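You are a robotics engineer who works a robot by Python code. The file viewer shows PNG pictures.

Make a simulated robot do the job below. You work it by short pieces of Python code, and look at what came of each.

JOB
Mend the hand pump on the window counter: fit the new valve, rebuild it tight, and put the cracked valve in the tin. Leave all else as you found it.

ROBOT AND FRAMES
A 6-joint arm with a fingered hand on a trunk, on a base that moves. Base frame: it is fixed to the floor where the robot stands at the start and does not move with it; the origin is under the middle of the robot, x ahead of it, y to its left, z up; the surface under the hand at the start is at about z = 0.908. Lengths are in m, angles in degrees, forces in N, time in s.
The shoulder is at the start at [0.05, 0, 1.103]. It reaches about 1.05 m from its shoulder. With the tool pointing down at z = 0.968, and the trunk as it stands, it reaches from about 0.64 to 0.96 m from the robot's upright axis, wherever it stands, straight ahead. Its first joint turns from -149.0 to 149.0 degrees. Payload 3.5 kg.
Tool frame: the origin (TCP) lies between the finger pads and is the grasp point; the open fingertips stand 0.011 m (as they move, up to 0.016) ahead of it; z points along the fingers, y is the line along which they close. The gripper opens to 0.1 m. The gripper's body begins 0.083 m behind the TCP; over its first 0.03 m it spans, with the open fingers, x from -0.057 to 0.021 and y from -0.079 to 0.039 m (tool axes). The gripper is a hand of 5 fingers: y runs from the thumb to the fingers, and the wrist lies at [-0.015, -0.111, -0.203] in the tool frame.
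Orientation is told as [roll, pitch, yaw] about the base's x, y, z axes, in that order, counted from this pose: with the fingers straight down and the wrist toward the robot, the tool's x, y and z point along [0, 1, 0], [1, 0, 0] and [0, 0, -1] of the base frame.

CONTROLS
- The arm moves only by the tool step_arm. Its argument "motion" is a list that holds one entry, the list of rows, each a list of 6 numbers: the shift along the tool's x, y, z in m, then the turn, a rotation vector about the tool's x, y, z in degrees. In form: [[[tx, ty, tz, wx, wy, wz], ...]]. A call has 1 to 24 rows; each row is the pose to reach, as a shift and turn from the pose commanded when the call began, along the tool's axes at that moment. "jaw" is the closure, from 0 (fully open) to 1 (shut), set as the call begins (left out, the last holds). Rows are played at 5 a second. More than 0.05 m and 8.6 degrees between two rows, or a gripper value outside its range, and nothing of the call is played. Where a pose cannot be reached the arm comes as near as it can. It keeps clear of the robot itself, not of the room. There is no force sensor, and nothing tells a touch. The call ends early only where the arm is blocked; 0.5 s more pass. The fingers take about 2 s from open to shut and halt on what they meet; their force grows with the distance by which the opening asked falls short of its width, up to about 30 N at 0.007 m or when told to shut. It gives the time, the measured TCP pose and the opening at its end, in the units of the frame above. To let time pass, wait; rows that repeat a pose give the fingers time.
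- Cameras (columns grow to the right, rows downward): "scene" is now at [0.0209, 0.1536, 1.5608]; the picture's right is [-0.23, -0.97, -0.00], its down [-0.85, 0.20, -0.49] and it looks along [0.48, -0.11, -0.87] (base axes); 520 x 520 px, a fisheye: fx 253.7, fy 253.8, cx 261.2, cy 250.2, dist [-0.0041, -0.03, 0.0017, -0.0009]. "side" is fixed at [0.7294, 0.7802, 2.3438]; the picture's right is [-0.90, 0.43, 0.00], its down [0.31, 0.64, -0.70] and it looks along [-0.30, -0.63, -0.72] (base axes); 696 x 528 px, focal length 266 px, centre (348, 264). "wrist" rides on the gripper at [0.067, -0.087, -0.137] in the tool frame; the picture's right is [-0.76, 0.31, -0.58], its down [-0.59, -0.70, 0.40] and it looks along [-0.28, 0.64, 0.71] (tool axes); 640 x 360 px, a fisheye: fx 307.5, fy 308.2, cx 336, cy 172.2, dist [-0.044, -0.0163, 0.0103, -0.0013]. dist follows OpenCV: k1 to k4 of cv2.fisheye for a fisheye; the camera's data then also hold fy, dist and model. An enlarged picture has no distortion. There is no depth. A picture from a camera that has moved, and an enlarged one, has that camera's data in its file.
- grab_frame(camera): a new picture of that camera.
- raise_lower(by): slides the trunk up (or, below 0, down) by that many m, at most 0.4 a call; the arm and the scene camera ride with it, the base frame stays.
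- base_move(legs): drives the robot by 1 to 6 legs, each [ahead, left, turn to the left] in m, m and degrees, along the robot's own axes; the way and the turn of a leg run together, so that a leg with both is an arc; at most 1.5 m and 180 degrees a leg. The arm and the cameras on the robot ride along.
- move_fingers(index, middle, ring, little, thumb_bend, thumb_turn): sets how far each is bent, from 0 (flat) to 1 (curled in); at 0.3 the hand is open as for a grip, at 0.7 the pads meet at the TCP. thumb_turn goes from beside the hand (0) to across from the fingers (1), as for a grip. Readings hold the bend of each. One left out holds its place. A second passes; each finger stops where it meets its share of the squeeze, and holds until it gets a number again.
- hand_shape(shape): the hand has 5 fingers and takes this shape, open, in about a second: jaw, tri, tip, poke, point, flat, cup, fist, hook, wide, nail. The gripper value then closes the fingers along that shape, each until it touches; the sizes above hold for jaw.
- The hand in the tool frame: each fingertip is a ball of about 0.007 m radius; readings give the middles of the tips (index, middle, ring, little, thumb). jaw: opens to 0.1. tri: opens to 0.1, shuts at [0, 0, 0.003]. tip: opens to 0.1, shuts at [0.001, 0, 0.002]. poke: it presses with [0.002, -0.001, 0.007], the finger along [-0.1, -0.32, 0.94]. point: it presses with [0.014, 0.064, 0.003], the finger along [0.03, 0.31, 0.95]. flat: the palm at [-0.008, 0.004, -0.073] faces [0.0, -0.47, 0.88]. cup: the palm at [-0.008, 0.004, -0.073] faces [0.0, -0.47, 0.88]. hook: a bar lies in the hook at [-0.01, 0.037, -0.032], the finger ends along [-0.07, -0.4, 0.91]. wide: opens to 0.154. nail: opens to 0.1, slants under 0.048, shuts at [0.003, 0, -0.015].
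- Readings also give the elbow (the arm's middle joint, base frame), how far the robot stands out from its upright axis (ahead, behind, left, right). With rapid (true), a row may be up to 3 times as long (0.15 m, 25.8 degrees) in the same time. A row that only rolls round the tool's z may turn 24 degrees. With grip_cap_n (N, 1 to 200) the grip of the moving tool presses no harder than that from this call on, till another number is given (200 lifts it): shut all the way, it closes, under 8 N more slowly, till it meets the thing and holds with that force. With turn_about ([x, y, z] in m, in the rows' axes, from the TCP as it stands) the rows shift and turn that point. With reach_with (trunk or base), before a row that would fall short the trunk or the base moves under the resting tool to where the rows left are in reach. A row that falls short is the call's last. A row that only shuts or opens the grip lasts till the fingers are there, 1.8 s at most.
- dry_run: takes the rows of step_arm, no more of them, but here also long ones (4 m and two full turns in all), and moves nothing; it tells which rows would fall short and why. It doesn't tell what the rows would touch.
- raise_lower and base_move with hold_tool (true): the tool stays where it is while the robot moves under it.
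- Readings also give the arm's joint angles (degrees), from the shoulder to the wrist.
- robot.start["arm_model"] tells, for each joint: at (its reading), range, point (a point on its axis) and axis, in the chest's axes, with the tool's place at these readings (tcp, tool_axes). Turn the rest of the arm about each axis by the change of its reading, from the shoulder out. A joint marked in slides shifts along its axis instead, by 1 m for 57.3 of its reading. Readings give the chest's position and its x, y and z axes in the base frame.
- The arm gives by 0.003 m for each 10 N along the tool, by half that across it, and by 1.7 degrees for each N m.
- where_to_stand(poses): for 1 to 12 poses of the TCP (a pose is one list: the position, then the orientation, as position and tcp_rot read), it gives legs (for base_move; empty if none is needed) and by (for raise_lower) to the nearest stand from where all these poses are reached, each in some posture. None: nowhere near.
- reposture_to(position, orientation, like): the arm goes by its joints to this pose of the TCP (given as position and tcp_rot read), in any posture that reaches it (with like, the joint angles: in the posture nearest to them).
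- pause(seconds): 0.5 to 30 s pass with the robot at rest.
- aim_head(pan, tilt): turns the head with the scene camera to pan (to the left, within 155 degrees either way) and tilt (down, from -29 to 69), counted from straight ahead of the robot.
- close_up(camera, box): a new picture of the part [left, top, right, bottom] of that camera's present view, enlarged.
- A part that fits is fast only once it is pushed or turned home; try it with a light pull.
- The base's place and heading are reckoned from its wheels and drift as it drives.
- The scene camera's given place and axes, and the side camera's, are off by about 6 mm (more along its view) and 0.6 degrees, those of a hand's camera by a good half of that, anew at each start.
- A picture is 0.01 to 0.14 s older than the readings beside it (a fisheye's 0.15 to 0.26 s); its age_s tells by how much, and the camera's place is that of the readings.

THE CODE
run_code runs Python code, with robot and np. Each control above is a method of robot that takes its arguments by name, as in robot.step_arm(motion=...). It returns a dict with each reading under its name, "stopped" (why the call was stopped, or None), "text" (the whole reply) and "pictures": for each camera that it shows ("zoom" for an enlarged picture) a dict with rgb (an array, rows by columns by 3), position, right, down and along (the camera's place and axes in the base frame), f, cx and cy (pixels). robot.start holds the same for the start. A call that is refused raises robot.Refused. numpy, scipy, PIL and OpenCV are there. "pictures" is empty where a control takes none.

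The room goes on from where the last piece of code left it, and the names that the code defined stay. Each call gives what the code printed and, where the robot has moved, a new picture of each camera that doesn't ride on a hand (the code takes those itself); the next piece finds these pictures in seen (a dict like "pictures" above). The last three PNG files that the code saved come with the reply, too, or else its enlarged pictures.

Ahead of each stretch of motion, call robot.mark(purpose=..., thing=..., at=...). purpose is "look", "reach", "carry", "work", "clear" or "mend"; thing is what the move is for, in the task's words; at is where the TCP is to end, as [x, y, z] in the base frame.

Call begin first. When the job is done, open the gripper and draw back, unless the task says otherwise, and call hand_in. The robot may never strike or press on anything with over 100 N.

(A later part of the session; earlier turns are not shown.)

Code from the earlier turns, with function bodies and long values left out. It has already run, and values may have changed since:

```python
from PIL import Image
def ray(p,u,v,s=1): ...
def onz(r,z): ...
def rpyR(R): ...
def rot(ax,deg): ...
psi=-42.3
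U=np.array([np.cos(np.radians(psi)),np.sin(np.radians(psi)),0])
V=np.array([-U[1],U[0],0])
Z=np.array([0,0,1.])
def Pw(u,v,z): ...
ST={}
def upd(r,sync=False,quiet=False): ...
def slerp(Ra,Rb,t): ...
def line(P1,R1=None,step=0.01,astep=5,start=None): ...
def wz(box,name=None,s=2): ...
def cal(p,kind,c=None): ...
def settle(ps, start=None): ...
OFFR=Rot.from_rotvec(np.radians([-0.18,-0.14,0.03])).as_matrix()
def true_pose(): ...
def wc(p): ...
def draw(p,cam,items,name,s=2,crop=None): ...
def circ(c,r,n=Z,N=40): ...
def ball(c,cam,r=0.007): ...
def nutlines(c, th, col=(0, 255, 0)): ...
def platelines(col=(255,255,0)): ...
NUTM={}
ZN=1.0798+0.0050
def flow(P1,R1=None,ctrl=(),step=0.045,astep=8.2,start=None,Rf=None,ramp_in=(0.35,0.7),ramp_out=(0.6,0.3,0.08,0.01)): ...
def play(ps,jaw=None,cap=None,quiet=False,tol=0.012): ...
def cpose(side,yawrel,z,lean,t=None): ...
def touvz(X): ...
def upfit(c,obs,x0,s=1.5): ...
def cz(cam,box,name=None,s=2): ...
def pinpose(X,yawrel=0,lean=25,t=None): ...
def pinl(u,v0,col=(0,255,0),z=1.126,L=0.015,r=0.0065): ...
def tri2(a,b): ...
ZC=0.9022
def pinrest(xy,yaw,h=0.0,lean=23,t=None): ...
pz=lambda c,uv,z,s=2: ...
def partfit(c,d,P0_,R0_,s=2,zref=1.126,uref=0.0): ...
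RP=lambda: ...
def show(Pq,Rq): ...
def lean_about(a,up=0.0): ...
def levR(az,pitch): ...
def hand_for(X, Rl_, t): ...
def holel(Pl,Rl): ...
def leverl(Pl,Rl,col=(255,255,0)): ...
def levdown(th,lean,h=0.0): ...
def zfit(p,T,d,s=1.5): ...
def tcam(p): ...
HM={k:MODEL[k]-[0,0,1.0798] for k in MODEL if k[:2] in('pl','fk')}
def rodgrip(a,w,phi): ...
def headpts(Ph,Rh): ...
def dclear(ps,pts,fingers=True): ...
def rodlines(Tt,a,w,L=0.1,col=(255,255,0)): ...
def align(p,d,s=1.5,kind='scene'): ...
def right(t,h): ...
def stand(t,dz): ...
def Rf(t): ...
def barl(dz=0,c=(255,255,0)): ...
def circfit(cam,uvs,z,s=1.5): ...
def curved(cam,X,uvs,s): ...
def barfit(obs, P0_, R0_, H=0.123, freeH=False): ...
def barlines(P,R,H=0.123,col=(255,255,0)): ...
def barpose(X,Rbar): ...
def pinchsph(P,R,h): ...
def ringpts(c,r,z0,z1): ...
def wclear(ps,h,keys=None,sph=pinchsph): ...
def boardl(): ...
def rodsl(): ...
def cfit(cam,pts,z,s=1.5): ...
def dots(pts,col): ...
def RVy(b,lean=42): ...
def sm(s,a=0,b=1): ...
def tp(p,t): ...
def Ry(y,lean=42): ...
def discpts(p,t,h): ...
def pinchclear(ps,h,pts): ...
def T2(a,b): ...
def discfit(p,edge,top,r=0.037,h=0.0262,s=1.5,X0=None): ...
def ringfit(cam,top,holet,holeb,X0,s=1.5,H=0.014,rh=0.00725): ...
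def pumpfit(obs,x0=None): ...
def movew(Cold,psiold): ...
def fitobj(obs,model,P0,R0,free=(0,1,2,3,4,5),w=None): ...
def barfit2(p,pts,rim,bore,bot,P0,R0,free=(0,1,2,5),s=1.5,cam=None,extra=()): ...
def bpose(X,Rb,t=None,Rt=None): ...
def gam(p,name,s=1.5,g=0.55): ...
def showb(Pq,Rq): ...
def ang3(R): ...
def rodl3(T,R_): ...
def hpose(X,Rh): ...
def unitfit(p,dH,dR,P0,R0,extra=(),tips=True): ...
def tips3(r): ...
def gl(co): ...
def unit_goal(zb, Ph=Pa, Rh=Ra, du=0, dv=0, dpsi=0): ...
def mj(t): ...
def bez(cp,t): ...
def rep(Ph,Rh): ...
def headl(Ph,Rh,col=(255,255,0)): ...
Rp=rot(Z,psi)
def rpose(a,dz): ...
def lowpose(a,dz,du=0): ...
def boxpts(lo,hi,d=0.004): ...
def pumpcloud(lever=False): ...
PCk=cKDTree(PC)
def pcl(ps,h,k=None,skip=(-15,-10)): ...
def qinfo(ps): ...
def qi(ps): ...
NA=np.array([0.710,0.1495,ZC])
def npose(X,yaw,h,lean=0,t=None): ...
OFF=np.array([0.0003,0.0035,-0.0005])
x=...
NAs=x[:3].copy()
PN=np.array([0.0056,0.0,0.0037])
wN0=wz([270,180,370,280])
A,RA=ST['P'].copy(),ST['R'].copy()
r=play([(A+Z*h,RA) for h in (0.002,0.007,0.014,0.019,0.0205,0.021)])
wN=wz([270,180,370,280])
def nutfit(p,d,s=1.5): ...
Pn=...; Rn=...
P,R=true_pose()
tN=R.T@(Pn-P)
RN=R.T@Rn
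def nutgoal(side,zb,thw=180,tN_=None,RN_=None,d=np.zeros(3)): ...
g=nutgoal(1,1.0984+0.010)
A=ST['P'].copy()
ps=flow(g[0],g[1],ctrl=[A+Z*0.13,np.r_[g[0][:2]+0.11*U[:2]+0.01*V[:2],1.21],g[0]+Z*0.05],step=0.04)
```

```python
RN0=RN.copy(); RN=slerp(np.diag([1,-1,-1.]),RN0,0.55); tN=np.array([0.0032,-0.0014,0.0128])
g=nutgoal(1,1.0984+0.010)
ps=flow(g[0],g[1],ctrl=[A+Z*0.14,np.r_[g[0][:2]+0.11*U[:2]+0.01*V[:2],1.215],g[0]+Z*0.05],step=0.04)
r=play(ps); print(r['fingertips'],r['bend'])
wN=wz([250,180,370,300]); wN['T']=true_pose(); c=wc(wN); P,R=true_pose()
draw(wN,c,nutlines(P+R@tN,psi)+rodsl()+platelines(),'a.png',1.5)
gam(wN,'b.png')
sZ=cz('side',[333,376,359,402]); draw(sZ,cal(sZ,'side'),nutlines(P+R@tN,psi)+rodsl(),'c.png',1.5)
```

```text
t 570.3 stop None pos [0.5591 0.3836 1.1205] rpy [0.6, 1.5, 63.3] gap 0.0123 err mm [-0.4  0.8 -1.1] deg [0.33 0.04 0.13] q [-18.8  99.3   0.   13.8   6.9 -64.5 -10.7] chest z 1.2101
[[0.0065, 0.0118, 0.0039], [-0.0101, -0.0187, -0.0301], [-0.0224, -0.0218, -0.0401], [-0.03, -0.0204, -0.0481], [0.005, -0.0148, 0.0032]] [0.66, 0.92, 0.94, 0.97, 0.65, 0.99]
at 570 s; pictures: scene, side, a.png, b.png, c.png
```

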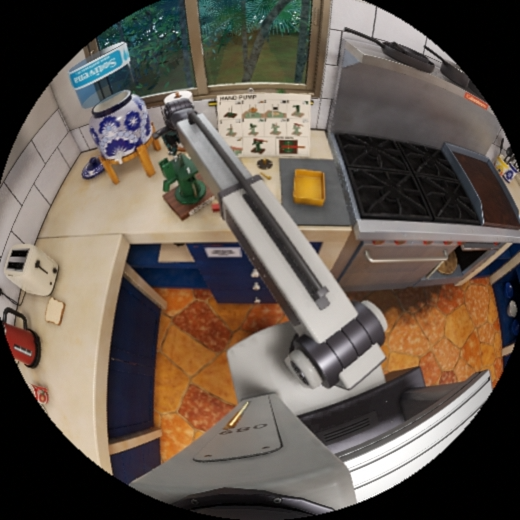

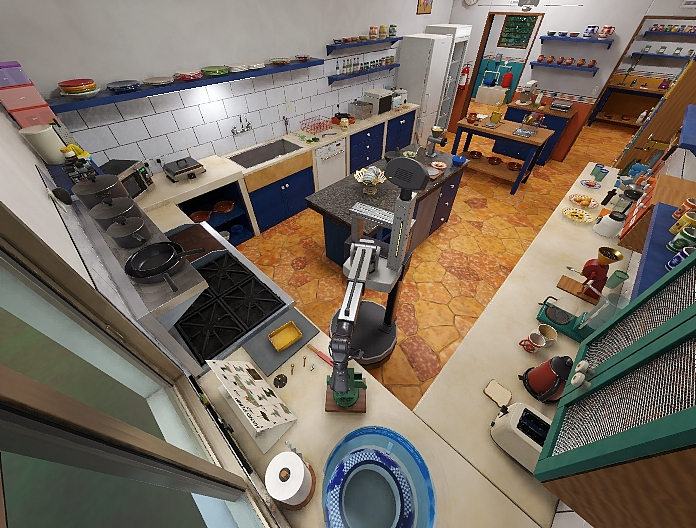

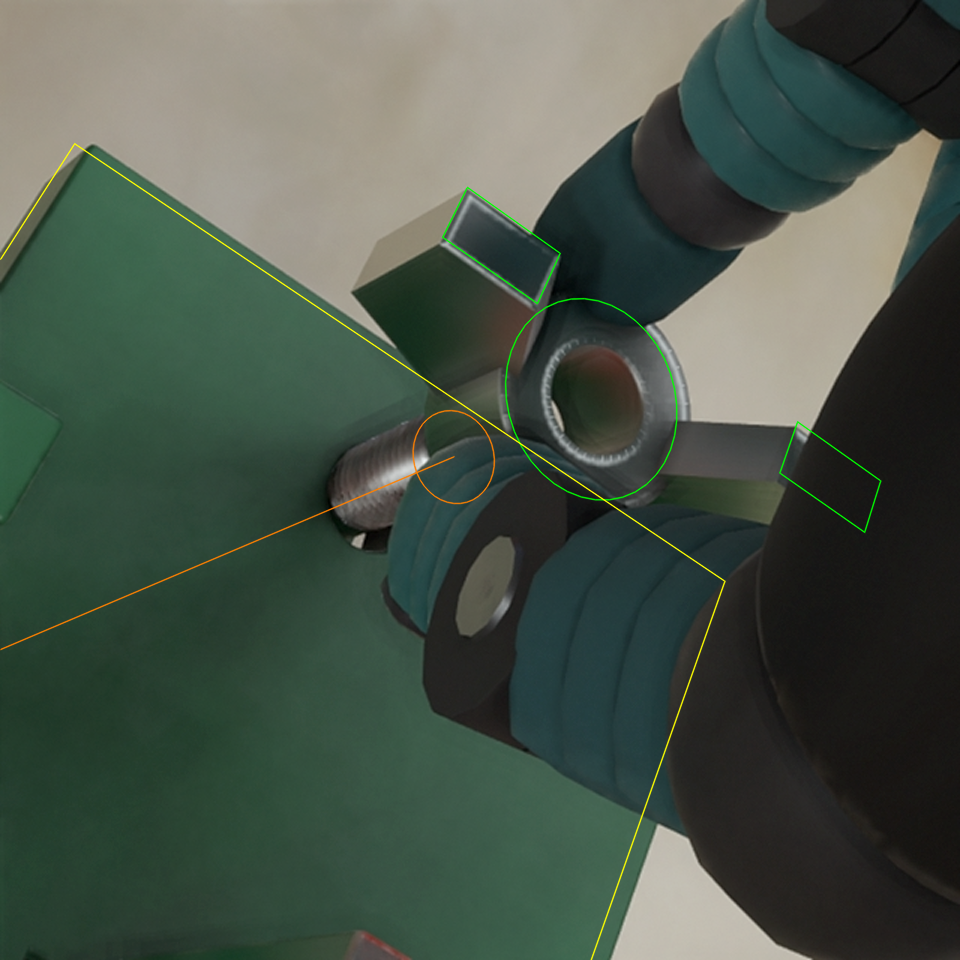

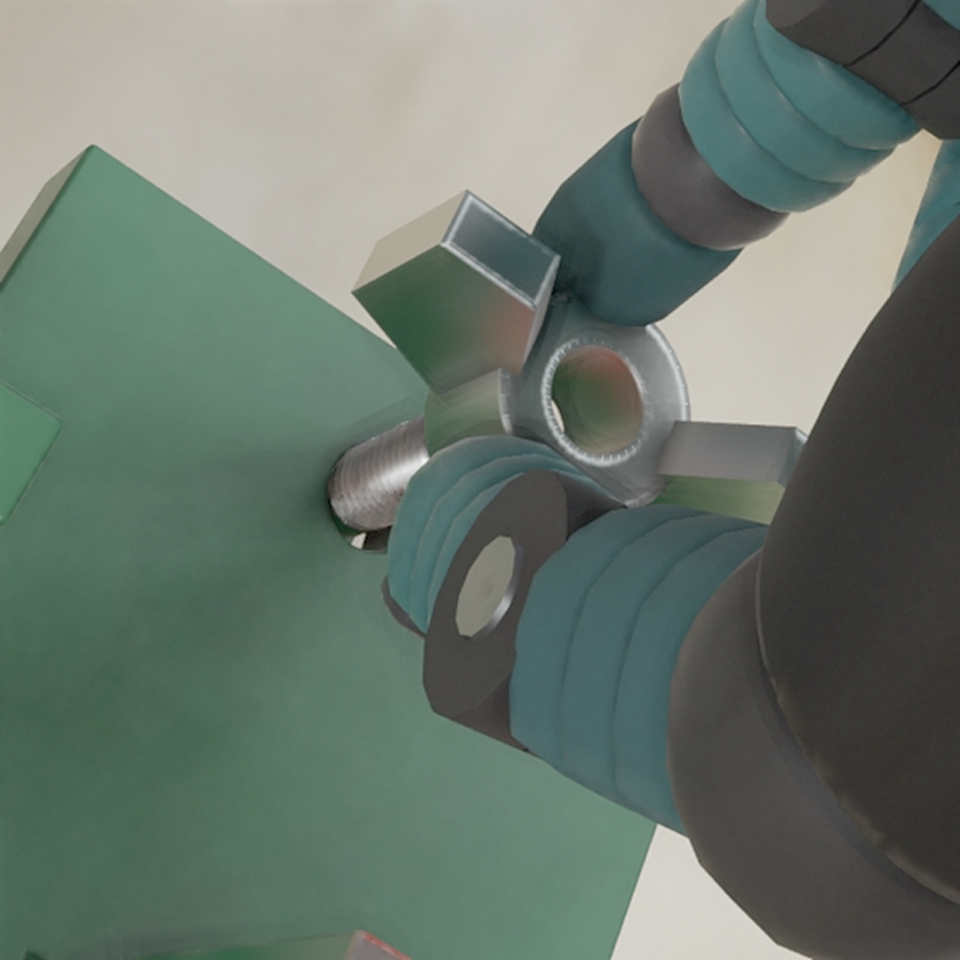

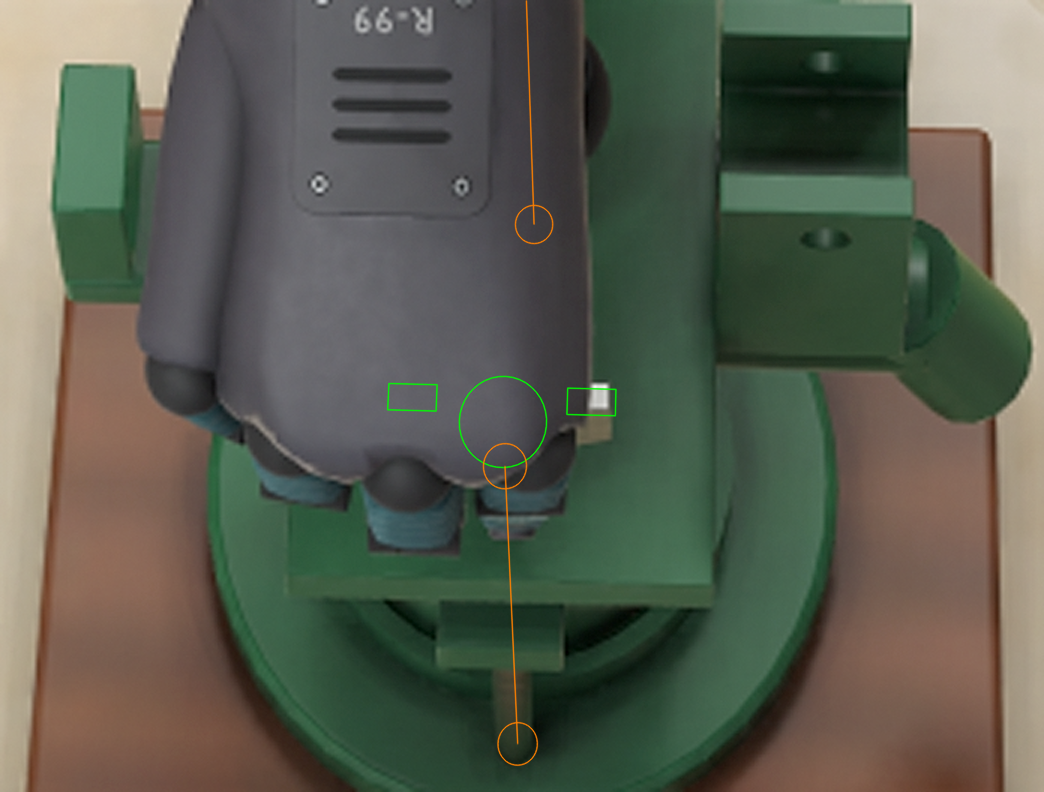

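```python
wW=wz([120,170,340,360]); wW['T']=true_pose(); gam(wW,'a.png')
```

```text
at 570 s; pictures: a.png
```

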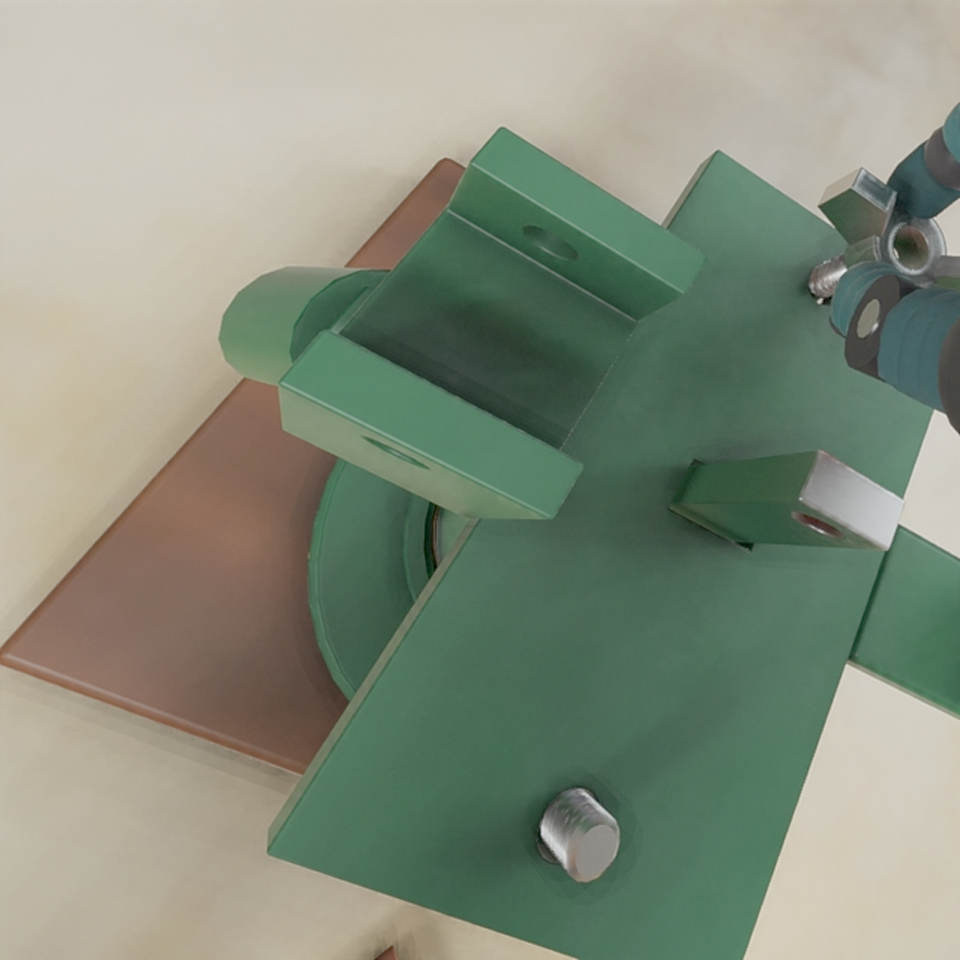

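```python
dW={'pl_pf':(718,150),'pl_pn':(269,853),'fk_pf':(501,126),'fk_pfi':(470,164),'fk_hf':(705,258),'fk_hfi':(685,293),'fk_pni':(326,331),'fk_pn':(278,385),'fk_hni':(583,466),'fk_hn':(553,518)}
Ph,Rh=fitobj([(wc(wW),dW,1.5),(wc(wN),{'pl_pf':(93,145)},1.5)],HM,Pw(0,0,1.0798),Rp); print(touvz(Ph),ang3(Rh))
Ph,Rh=fitobj([(wc(wW),dW,1.5),(wc(wN),{'pl_pf':(93,145)},1.5)],HM,Pw(0,0,1.0798),Rp,free=(0,1,2,5)); print(touvz(Ph),ang3(Rh))
dz=Ph[2]-1.0798
print('near rod top',touvz(onz(ray(wc(wW),598,849,1.5),1.0984+dz)))
wZ=wz([290,225,330,265]); wZ['T']=true_pose(); c=wc(wZ)
def cyl(c,X,r,z0,z1,col):
    o=[(circ(np.r_[X[:2],z],r),col) for z in (z0,z1)]
    d=X-np.array(c['position']); n=np.cross(Z,d); n/=np.linalg.norm(n)
    return o+[(np.array([np.r_[X[:2],z0]+s_*r*n,np.r_[X[:2],z1]+s_*r*n]),col) for s_ in(1,-1)]
Xf=Ph+Rh@HM['hole_f']
GAM=0.6
draw(wZ,c,[(circ(Xf,0.0051),(255,255,0))]+cyl(c,Xf-U*0.0006,0.004,Xf[2],Xf[2]+0.0186,(255,0,0)),'a.png',1.5)
```

```text
rms 1.26 max 2.4
[[0.0012 0.0005 1.0811]] (np.float64(-27.02), array([-0.37,  0.3 ]))
rms 1.68 max 3.6
[[0.0008 0.0005 1.0808]] (np.float64(-27.1), array([0., 0.]))
near rod top [[ 0.0005 -0.0502  1.0994]]
at 570 s; pictures: a.png
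```

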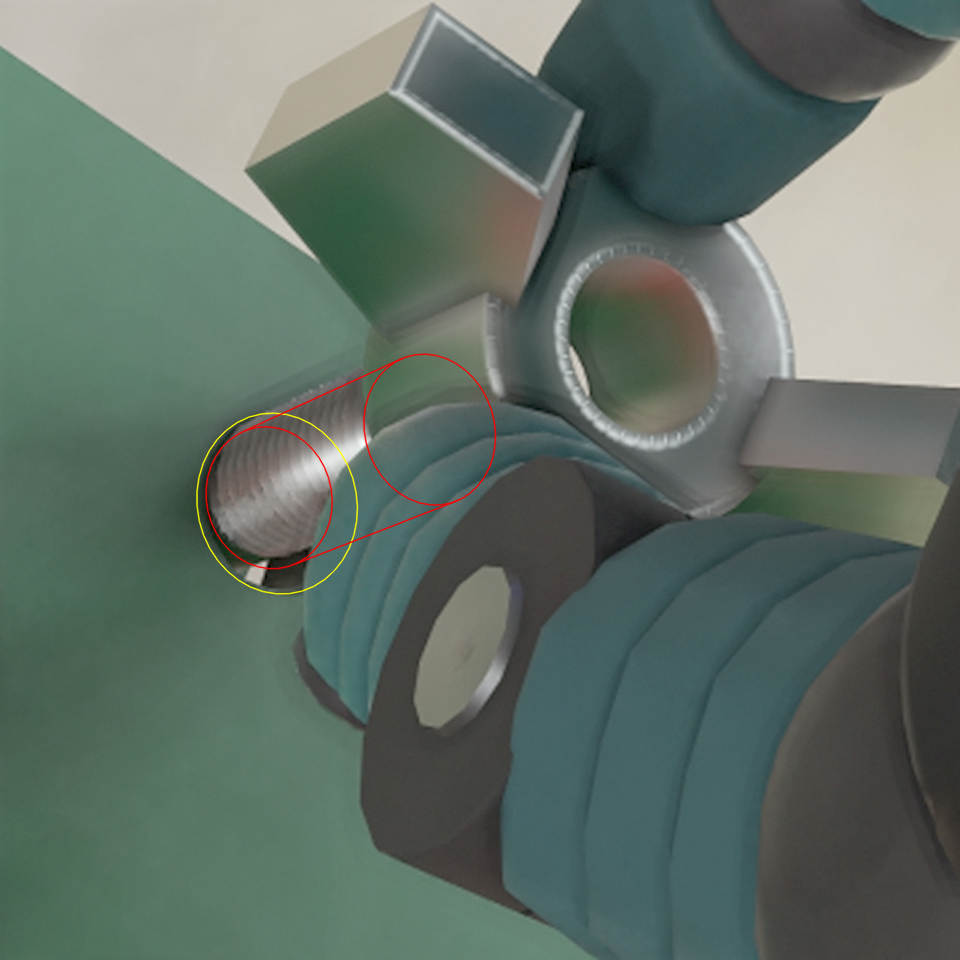

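```python
OFF=OFF-(U*0.0003+V*0.0011+Z*0.001); print(OFF)
ps=[nutgoal(1,z) for z in (1.1055,1.1025,1.1000,1.0975,1.0945,1.0910,1.0880,1.0860,1.0851,1.0850)]
robot.mark(purpose='carry',thing='wing nut onto the far tie rod',at=[float(v) for v in ps[-1][0]])
r=play(ps); print(r['fingertips'],r['bend'])
wN=wz([250,180,370,300]); wN['T']=true_pose(); c=wc(wN); P,R=true_pose()
GAM=0.7
draw(wN,c,nutlines(P+R@tN,psi)+rodsl()+platelines(),'a.png',1.5)
```

```text
[-0.0005  0.0027 -0.0015]
t 572.8 stop None pos [0.5602 0.3847 1.0992] rpy [0.7, 1.5, 63.3] gap 0.0127 err mm [-0.   1.1 -0. ] deg [0.37 0.13 0.13] q [-18.7  97.7   0.   13.7   7.1 -62.8 -11. ] chest z 1.2092
[[0.0055, 0.0131, 0.0032], [-0.0101, -0.0187, -0.0301], [-0.0224, -0.0218, -0.0401], [-0.03, -0.0204, -0.0481], [0.006, -0.0136, 0.0032]] [0.65, 0.92, 0.94, 0.97, 0.66, 0.98]
at 573 s; pictures: scene, side, a.png
```

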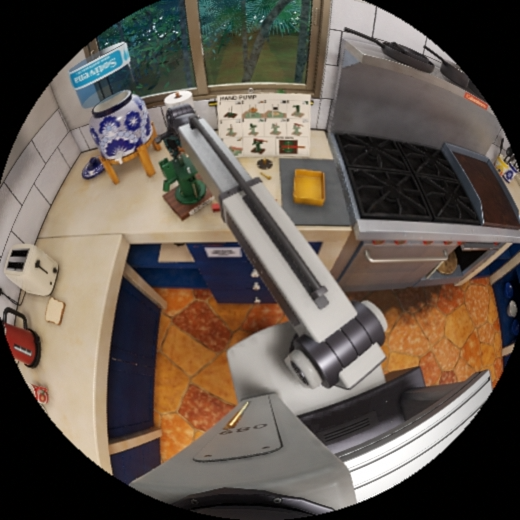

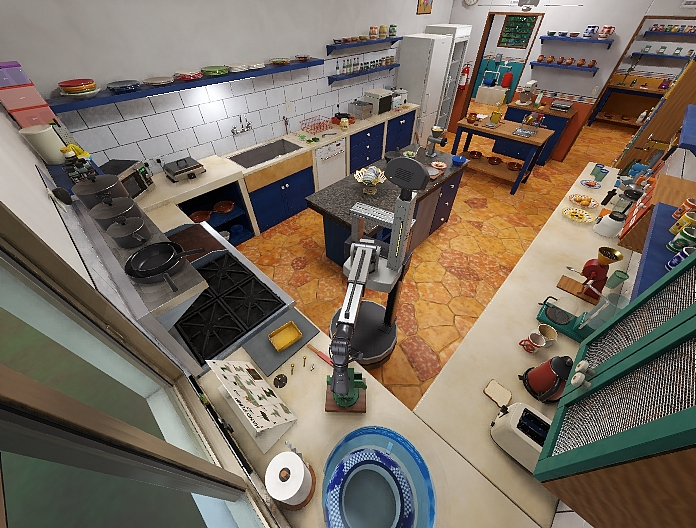

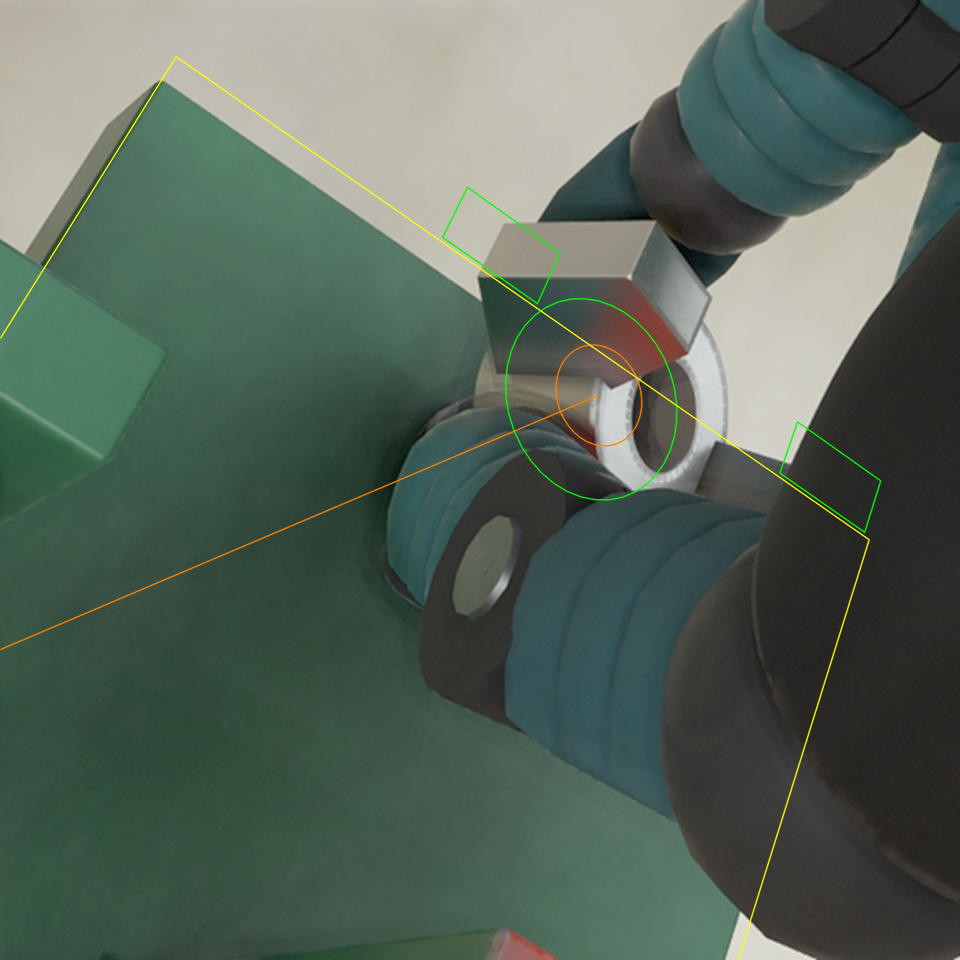

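```python
wZ=wz([295,205,365,275]); wZ['T']=true_pose(); gam(wZ,'a.png')
wW=wz([120,150,340,360]); wW['T']=true_pose(); gam(wW,'b.png')
sZ=cz('side',[333,376,359,402]); draw(sZ,cal(sZ,'side'),rodsl()+platelines()+boardl(),'c.png',1.5)
```

```text
at 573 s; pictures: a.png, b.png, c.png
```

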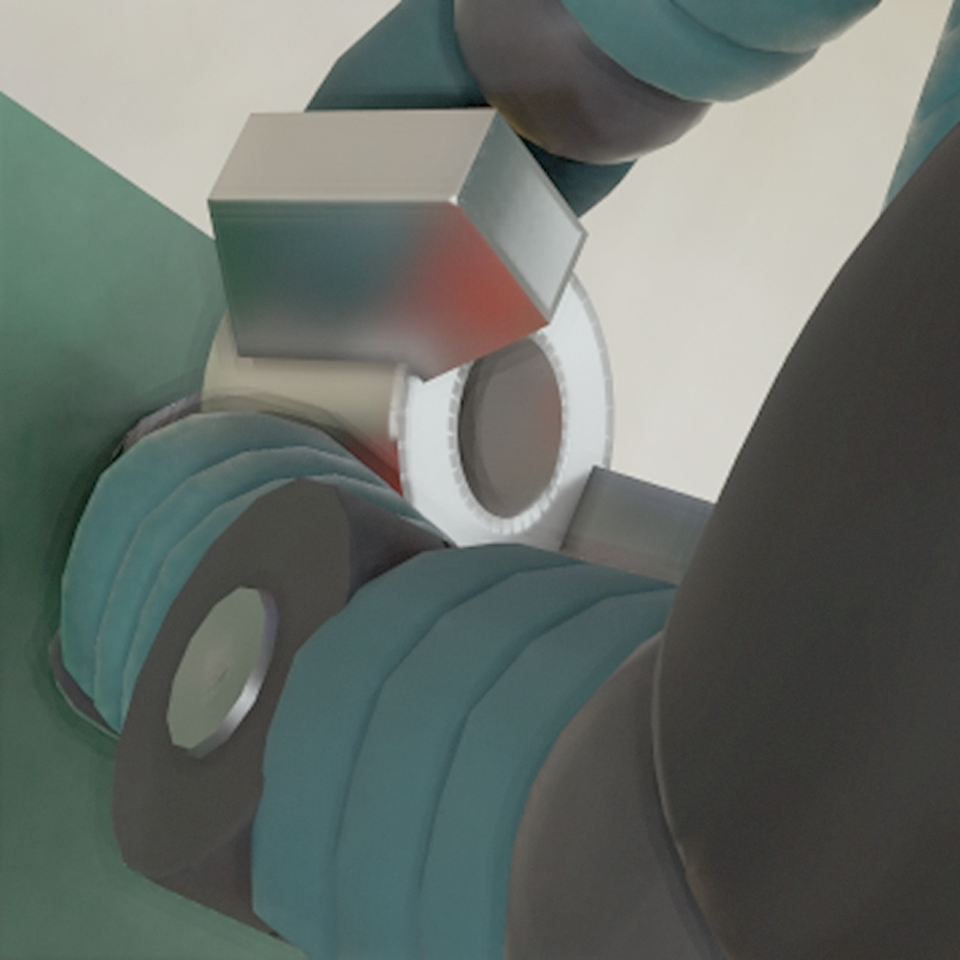

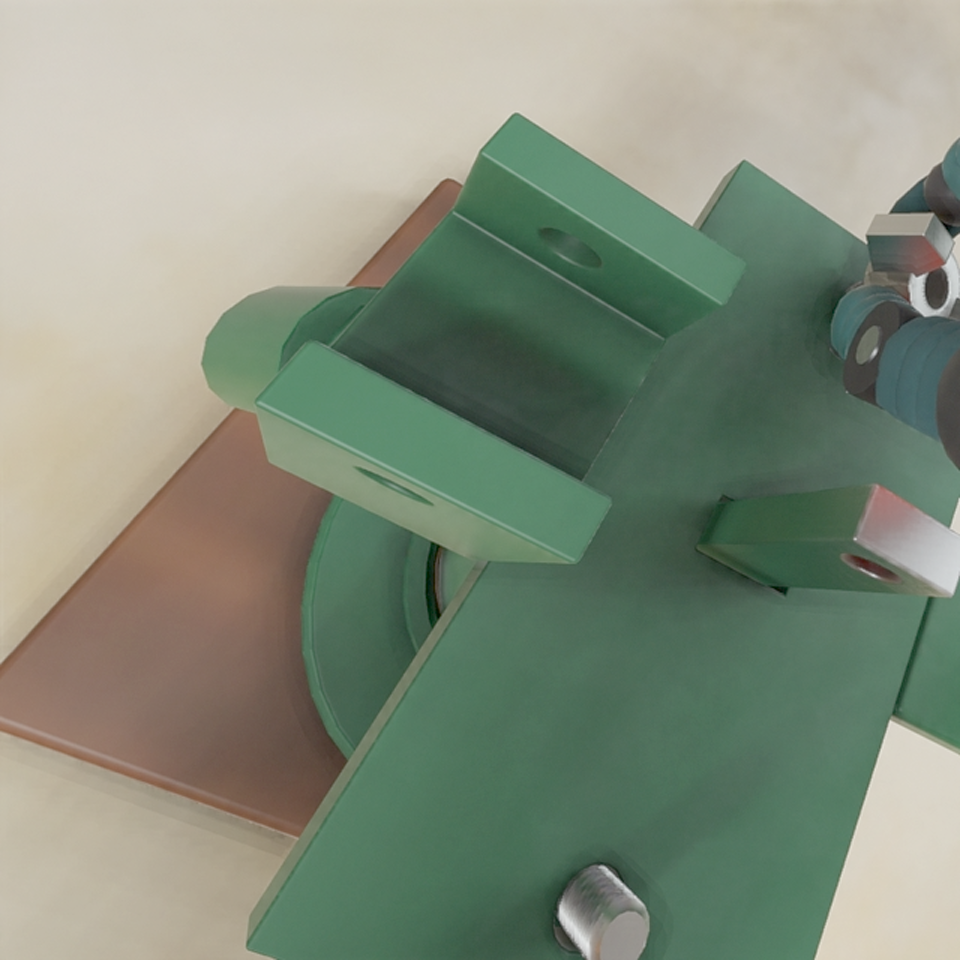

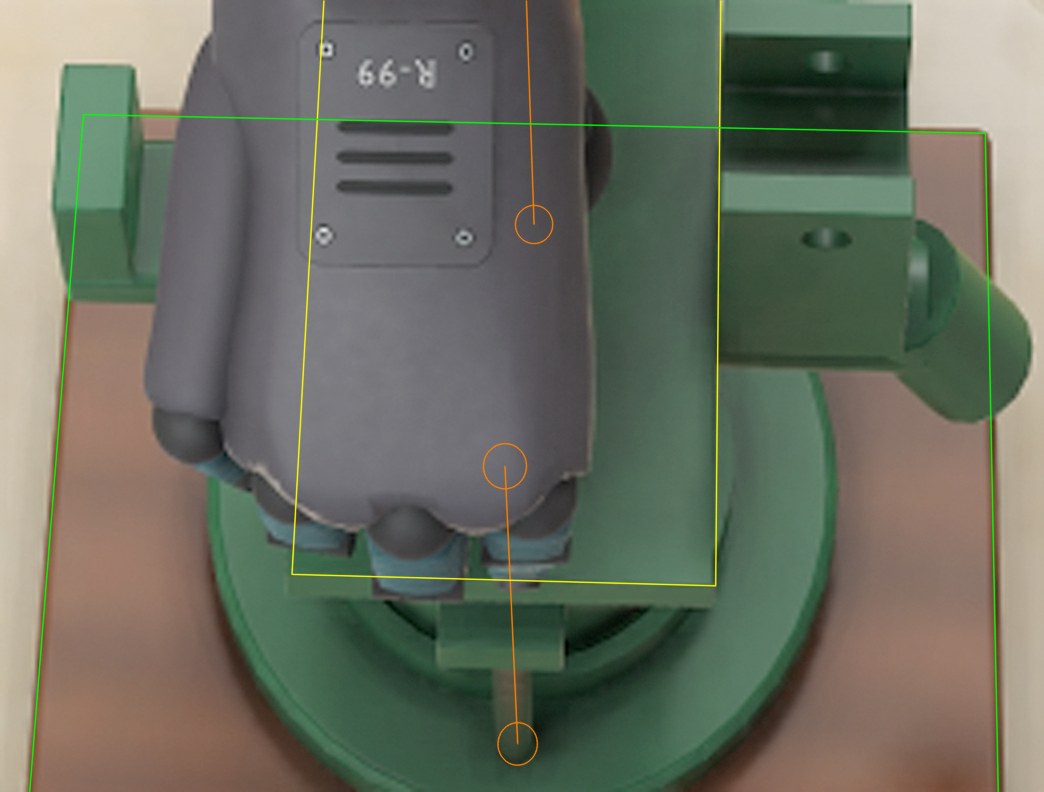

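```python
cZ=cz('scene',[158,135,200,185]); gam(cZ,'a.png',2)
```

```text
at 573 s; pictures: a.png
```

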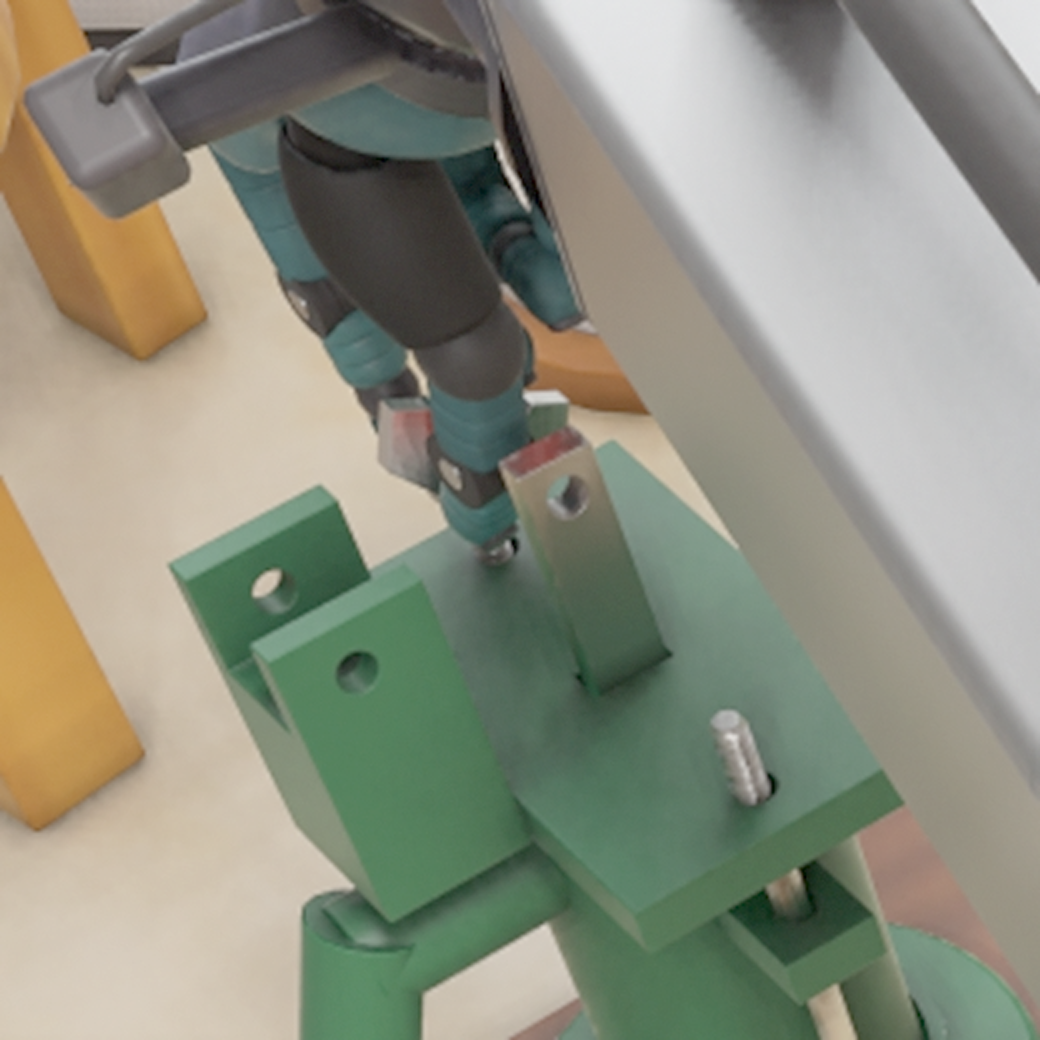

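```python
dW={'pl_pf':(744,160),'pl_pn':(247,947),'fk_pf':(516,112),'fk_pfi':(480,151),'fk_hf':(747,264),'fk_hfi':(724,305),'fk_pni':(310,339),'fk_pn':(255,402),'fk_hni':(612,501),'fk_hn':(577,563)}
Ph,Rh=fitobj([(wc(wW),dW,1.5),(wc(wN),{'pl_pf':(162,81)},1.5)],HM,Pw(0,0,1.0798),Rp); print(touvz(Ph),ang3(Rh))
Ph,Rh=fitobj([(wc(wW),dW,1.5),(wc(wN),{'pl_pf':(162,81)},1.5)],HM,Pw(0,0,1.0798),Rp,free=(0,1,2,5)); print(touvz(Ph),ang3(Rh))
print('near rod top',touvz(onz(ray(wc(wW),624,935,1.5),1.0984+Ph[2]-1.0798)))
dn={'aol':(455,202),'aor':(496,108),'ail':(547,322),'air':(587,234),'all':(208,200),'alr':(251,113),'hub':(510,425)}
P,R=true_pose()
Pn,Rn=fitobj([(wc(wZ),dn,1.5)],NUTM,P+R@tN,rot(V,20)@rot(Z,psi+180))
rodtop=Ph+Rh@np.array([-0.0007,0.0521,0.0186])
print('nut bottom rel rod top (u,v,z)',np.round((touvz(Pn)-touvz(rodtop))*1000,1),'axis',np.round(np.degrees(np.arcsin([Rn[:,2]@U,Rn[:,2]@V])),1))
print('rod top in nut frame',np.round(Rn.T@(rodtop-Pn)*1000,1))
for t in wZ['tips'][[0,4]]: print('tip in nut frame',np.round(Rn.T@(P+R@t-Pn)*1000,1),'rel rod top',np.round((touvz(P+R@t)-touvz(rodtop))*1000,1))
c=wc(wZ)
def nutl3(Pn,Rn,col=(0,255,0)):
    o=[(circ(Pn+Rn[:,2]*h,r_,Rn[:,2]),col) for h,r_ in((0,0.009),(0.013,0.009),(0.013,0.0046),(0,0.0046))]
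    for w in 'ab': o.append((np.array([Pn+Rn@NUTM[w+k] for k in('il','ol','or','ir','il')]),col))
    return o
draw(wZ,c,nutl3(Pn,Rn)+cyl(c,rodtop,0.004,rodtop[2]-0.0186,rodtop[2],(255,0,0))+[(ball(P+R@t,c),(255,0,255)) for t in wZ['tips'][[0,4]]],'a.png',1.5)
```

```text
rms 1.32 max 3.2
[[ 0.0002 -0.0011  1.0777]] (np.float64(-27.19), array([-0.38,  0.51]))
rms 2.25 max 8.0
[[-0.0003 -0.001   1.0774]] (np.float64(-27.25), array([0., 0.]))
near rod top [[-0.001  -0.0513  1.096 ]]
rms 3.15 max 7.2
nut bottom rel rod top (u,v,z) [[ 0.6  1.9 -7.6]] axis [22.8 -3.1]
rod top in nut frame [3.5 1.6 6.8]
tip in nut frame [  4.6 -13.5   3.6] rel rod top [[-1.6 15.3 -1.9]]
tip in nut frame [ 4.7 13.1  5.7] rel rod top [[ -2.1 -11.4  -1. ]]
at 573 s; pictures: a.png
```

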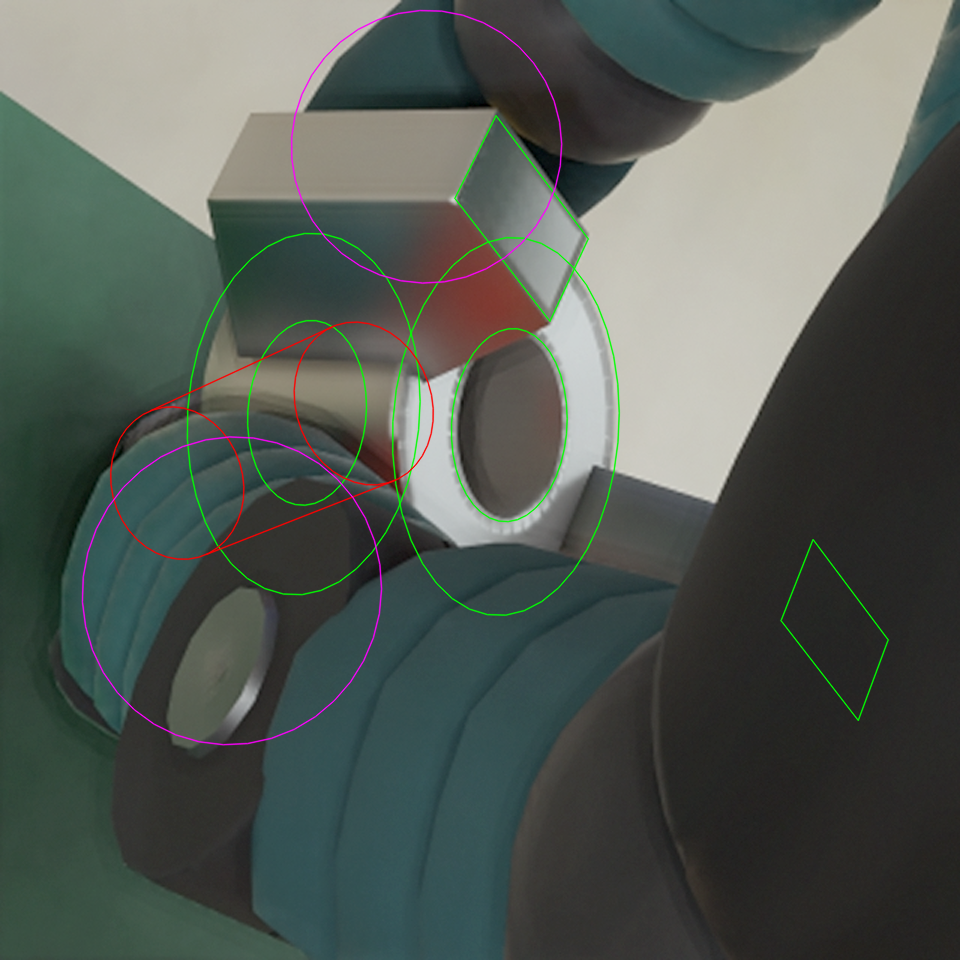

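```python
dC={'fk_pf':(168,567),'fk_hf':(321,485),'fk_pn':(267,665),'fk_pni':(251,646),'fk_hni':(404,563),'pl_hn':(884,772),'pl_pn':(637,915),'plb_hn':(903,801),'plb_pn':(653,949),'pl_hf':(611,441)}
camC=cal(cZ,'scene')
Pc,Rc=fitobj([(camC,dC,2)],HM,Ph,Rh,free=(0,1,2)); print((Pc-Ph)*1000)
camC2=dict(camC); camC2['position']=np.array(camC['position'])-(Pc-Ph)
dnc={'aol':(391,409),'aor':(381,401),'all':(388,470),'bor':(567,403),'bol':(560,392)}
Pn,Rn=fitobj([(wc(wZ),dn,1.5),(camC2,dnc,2)],NUTM,Pn,Rn)
print('nut bottom rel rod top (u,v,z)',np.round((touvz(Pn)-touvz(rodtop))*1000,1),'axis',np.round(np.degrees(np.arcsin([Rn[:,2]@U,Rn[:,2]@V])),1))
print('rod top in nut frame',np.round(Rn.T@(rodtop-Pn)*1000,1))
for t in wZ['tips'][[0,4]]: print('tip in nut frame',np.round(Rn.T@(P+R@t-Pn)*1000,1),'rel rod top',np.round((touvz(P+R@t)-touvz(rodtop))*1000,1))
draw(wZ,c,nutl3(Pn,Rn)+cyl(c,rodtop,0.004,rodtop[2]-0.0186,rodtop[2],(255,0,0)),'a.png',1.5)
draw(cZ,camC2,nutl3(Pn,Rn)+cyl(camC2,rodtop,0.004,rodtop[2]-0.0186,rodtop[2],(255,0,0))+headl(Ph,Rh),'b.png',4,crop=(650,650,1350,1250))
gam(cZ,'c.png',4); Image.open('c.png').crop((650,650,1350,1250)).save('c.png')
```

```text
rms 17.5 max 50.2
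[ 8.1545  3.0861 -4.4523]
rms 4.25 max 10.1
nut bottom rel rod top (u,v,z) [[-0.5  0.4 -4.9]] axis [22.8 -3.2]
rod top in nut frame [1.5 0.2 4.8]
tip in nut frame [  2.4 -14.9   1.5] rel rod top [[-1.6 15.3 -1.9]]
tip in nut frame [ 2.8 11.7  3.7] rel rod top [[ -2.1 -11.4  -1. ]]
at 573 s; pictures: a.png, b.png, c.png
```

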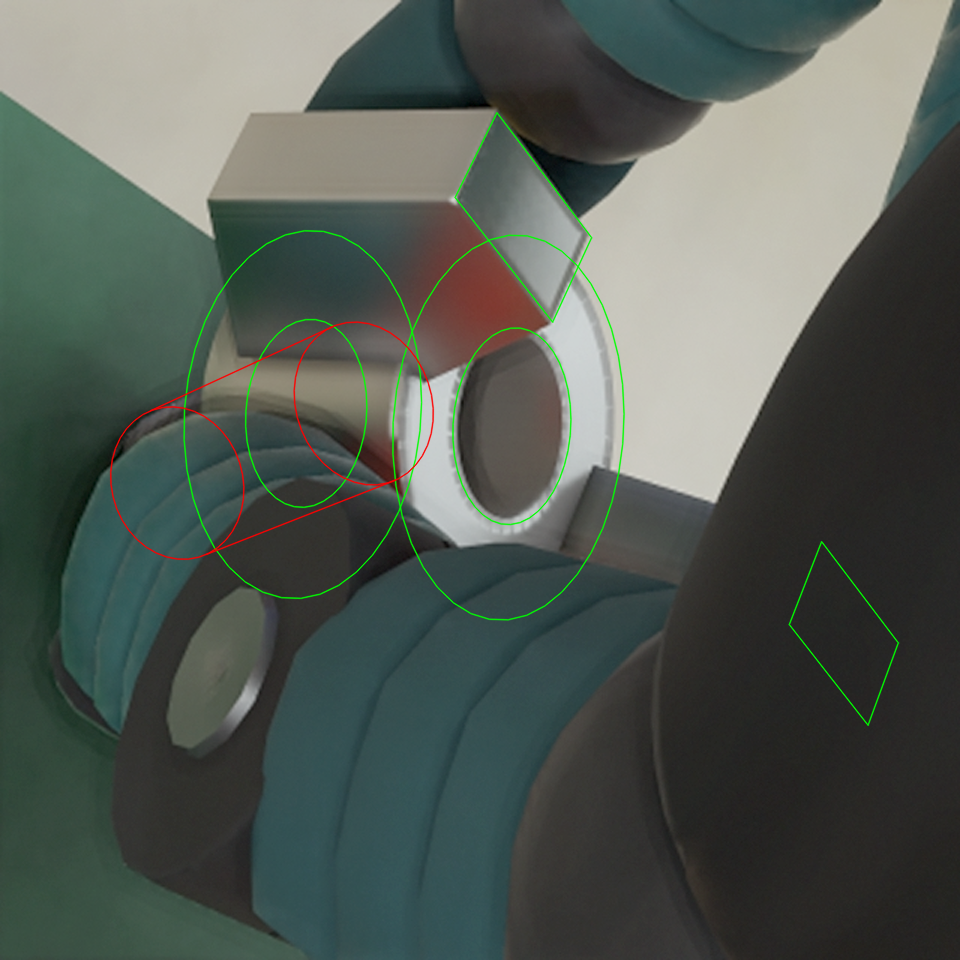

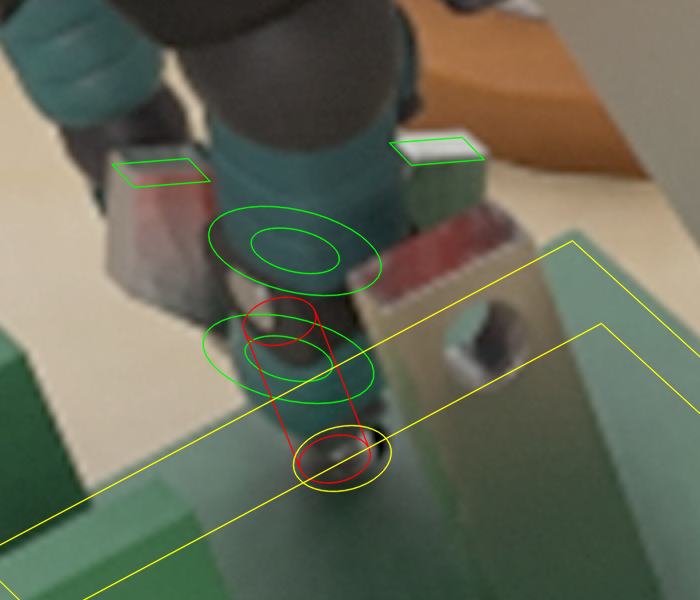

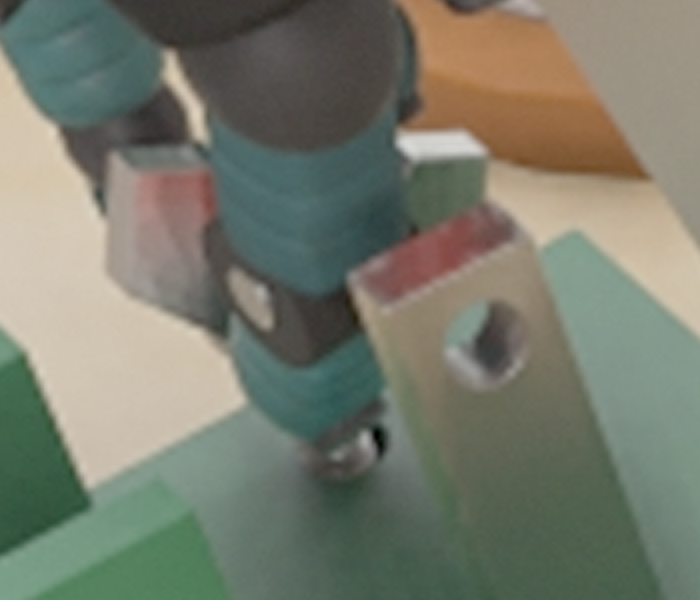

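```python
robot.mark(purpose='mend',thing='wing nut',at=[float(v) for v in ST['P']])
r=upd(robot.move_fingers(index=0.56,thumb_bend=0.60)); print(r['fingertips'],r['bend'])
wZ=wz([280,190,380,290]); wZ['T']=true_pose(); gam(wZ,'a.png')
cZ=cz('scene',[158,135,200,185]); gam(cZ,'b.png',2)
```

```text
t 574.0 stop None pos [0.5604 0.3843 1.0977] rpy [0.6, 1.5, 63.3] gap 0.0369 err mm [ 0.2  0.7 -1.5] deg [0.33 0.04 0.13] q [-18.7  97.5   0.   13.7   7.  -62.7 -11. ] chest z 1.2096
[[0.0068, 0.0308, 0.0047], [-0.0101, -0.0187, -0.0301], [-0.0224, -0.0218, -0.0401], [-0.03, -0.0204, -0.0481], [0.0059, -0.0214, 0.0032]] [0.49, 0.92, 0.94, 0.97, 0.61, 0.98]
at 574 s; pictures: scene, side, a.png, b.png
```

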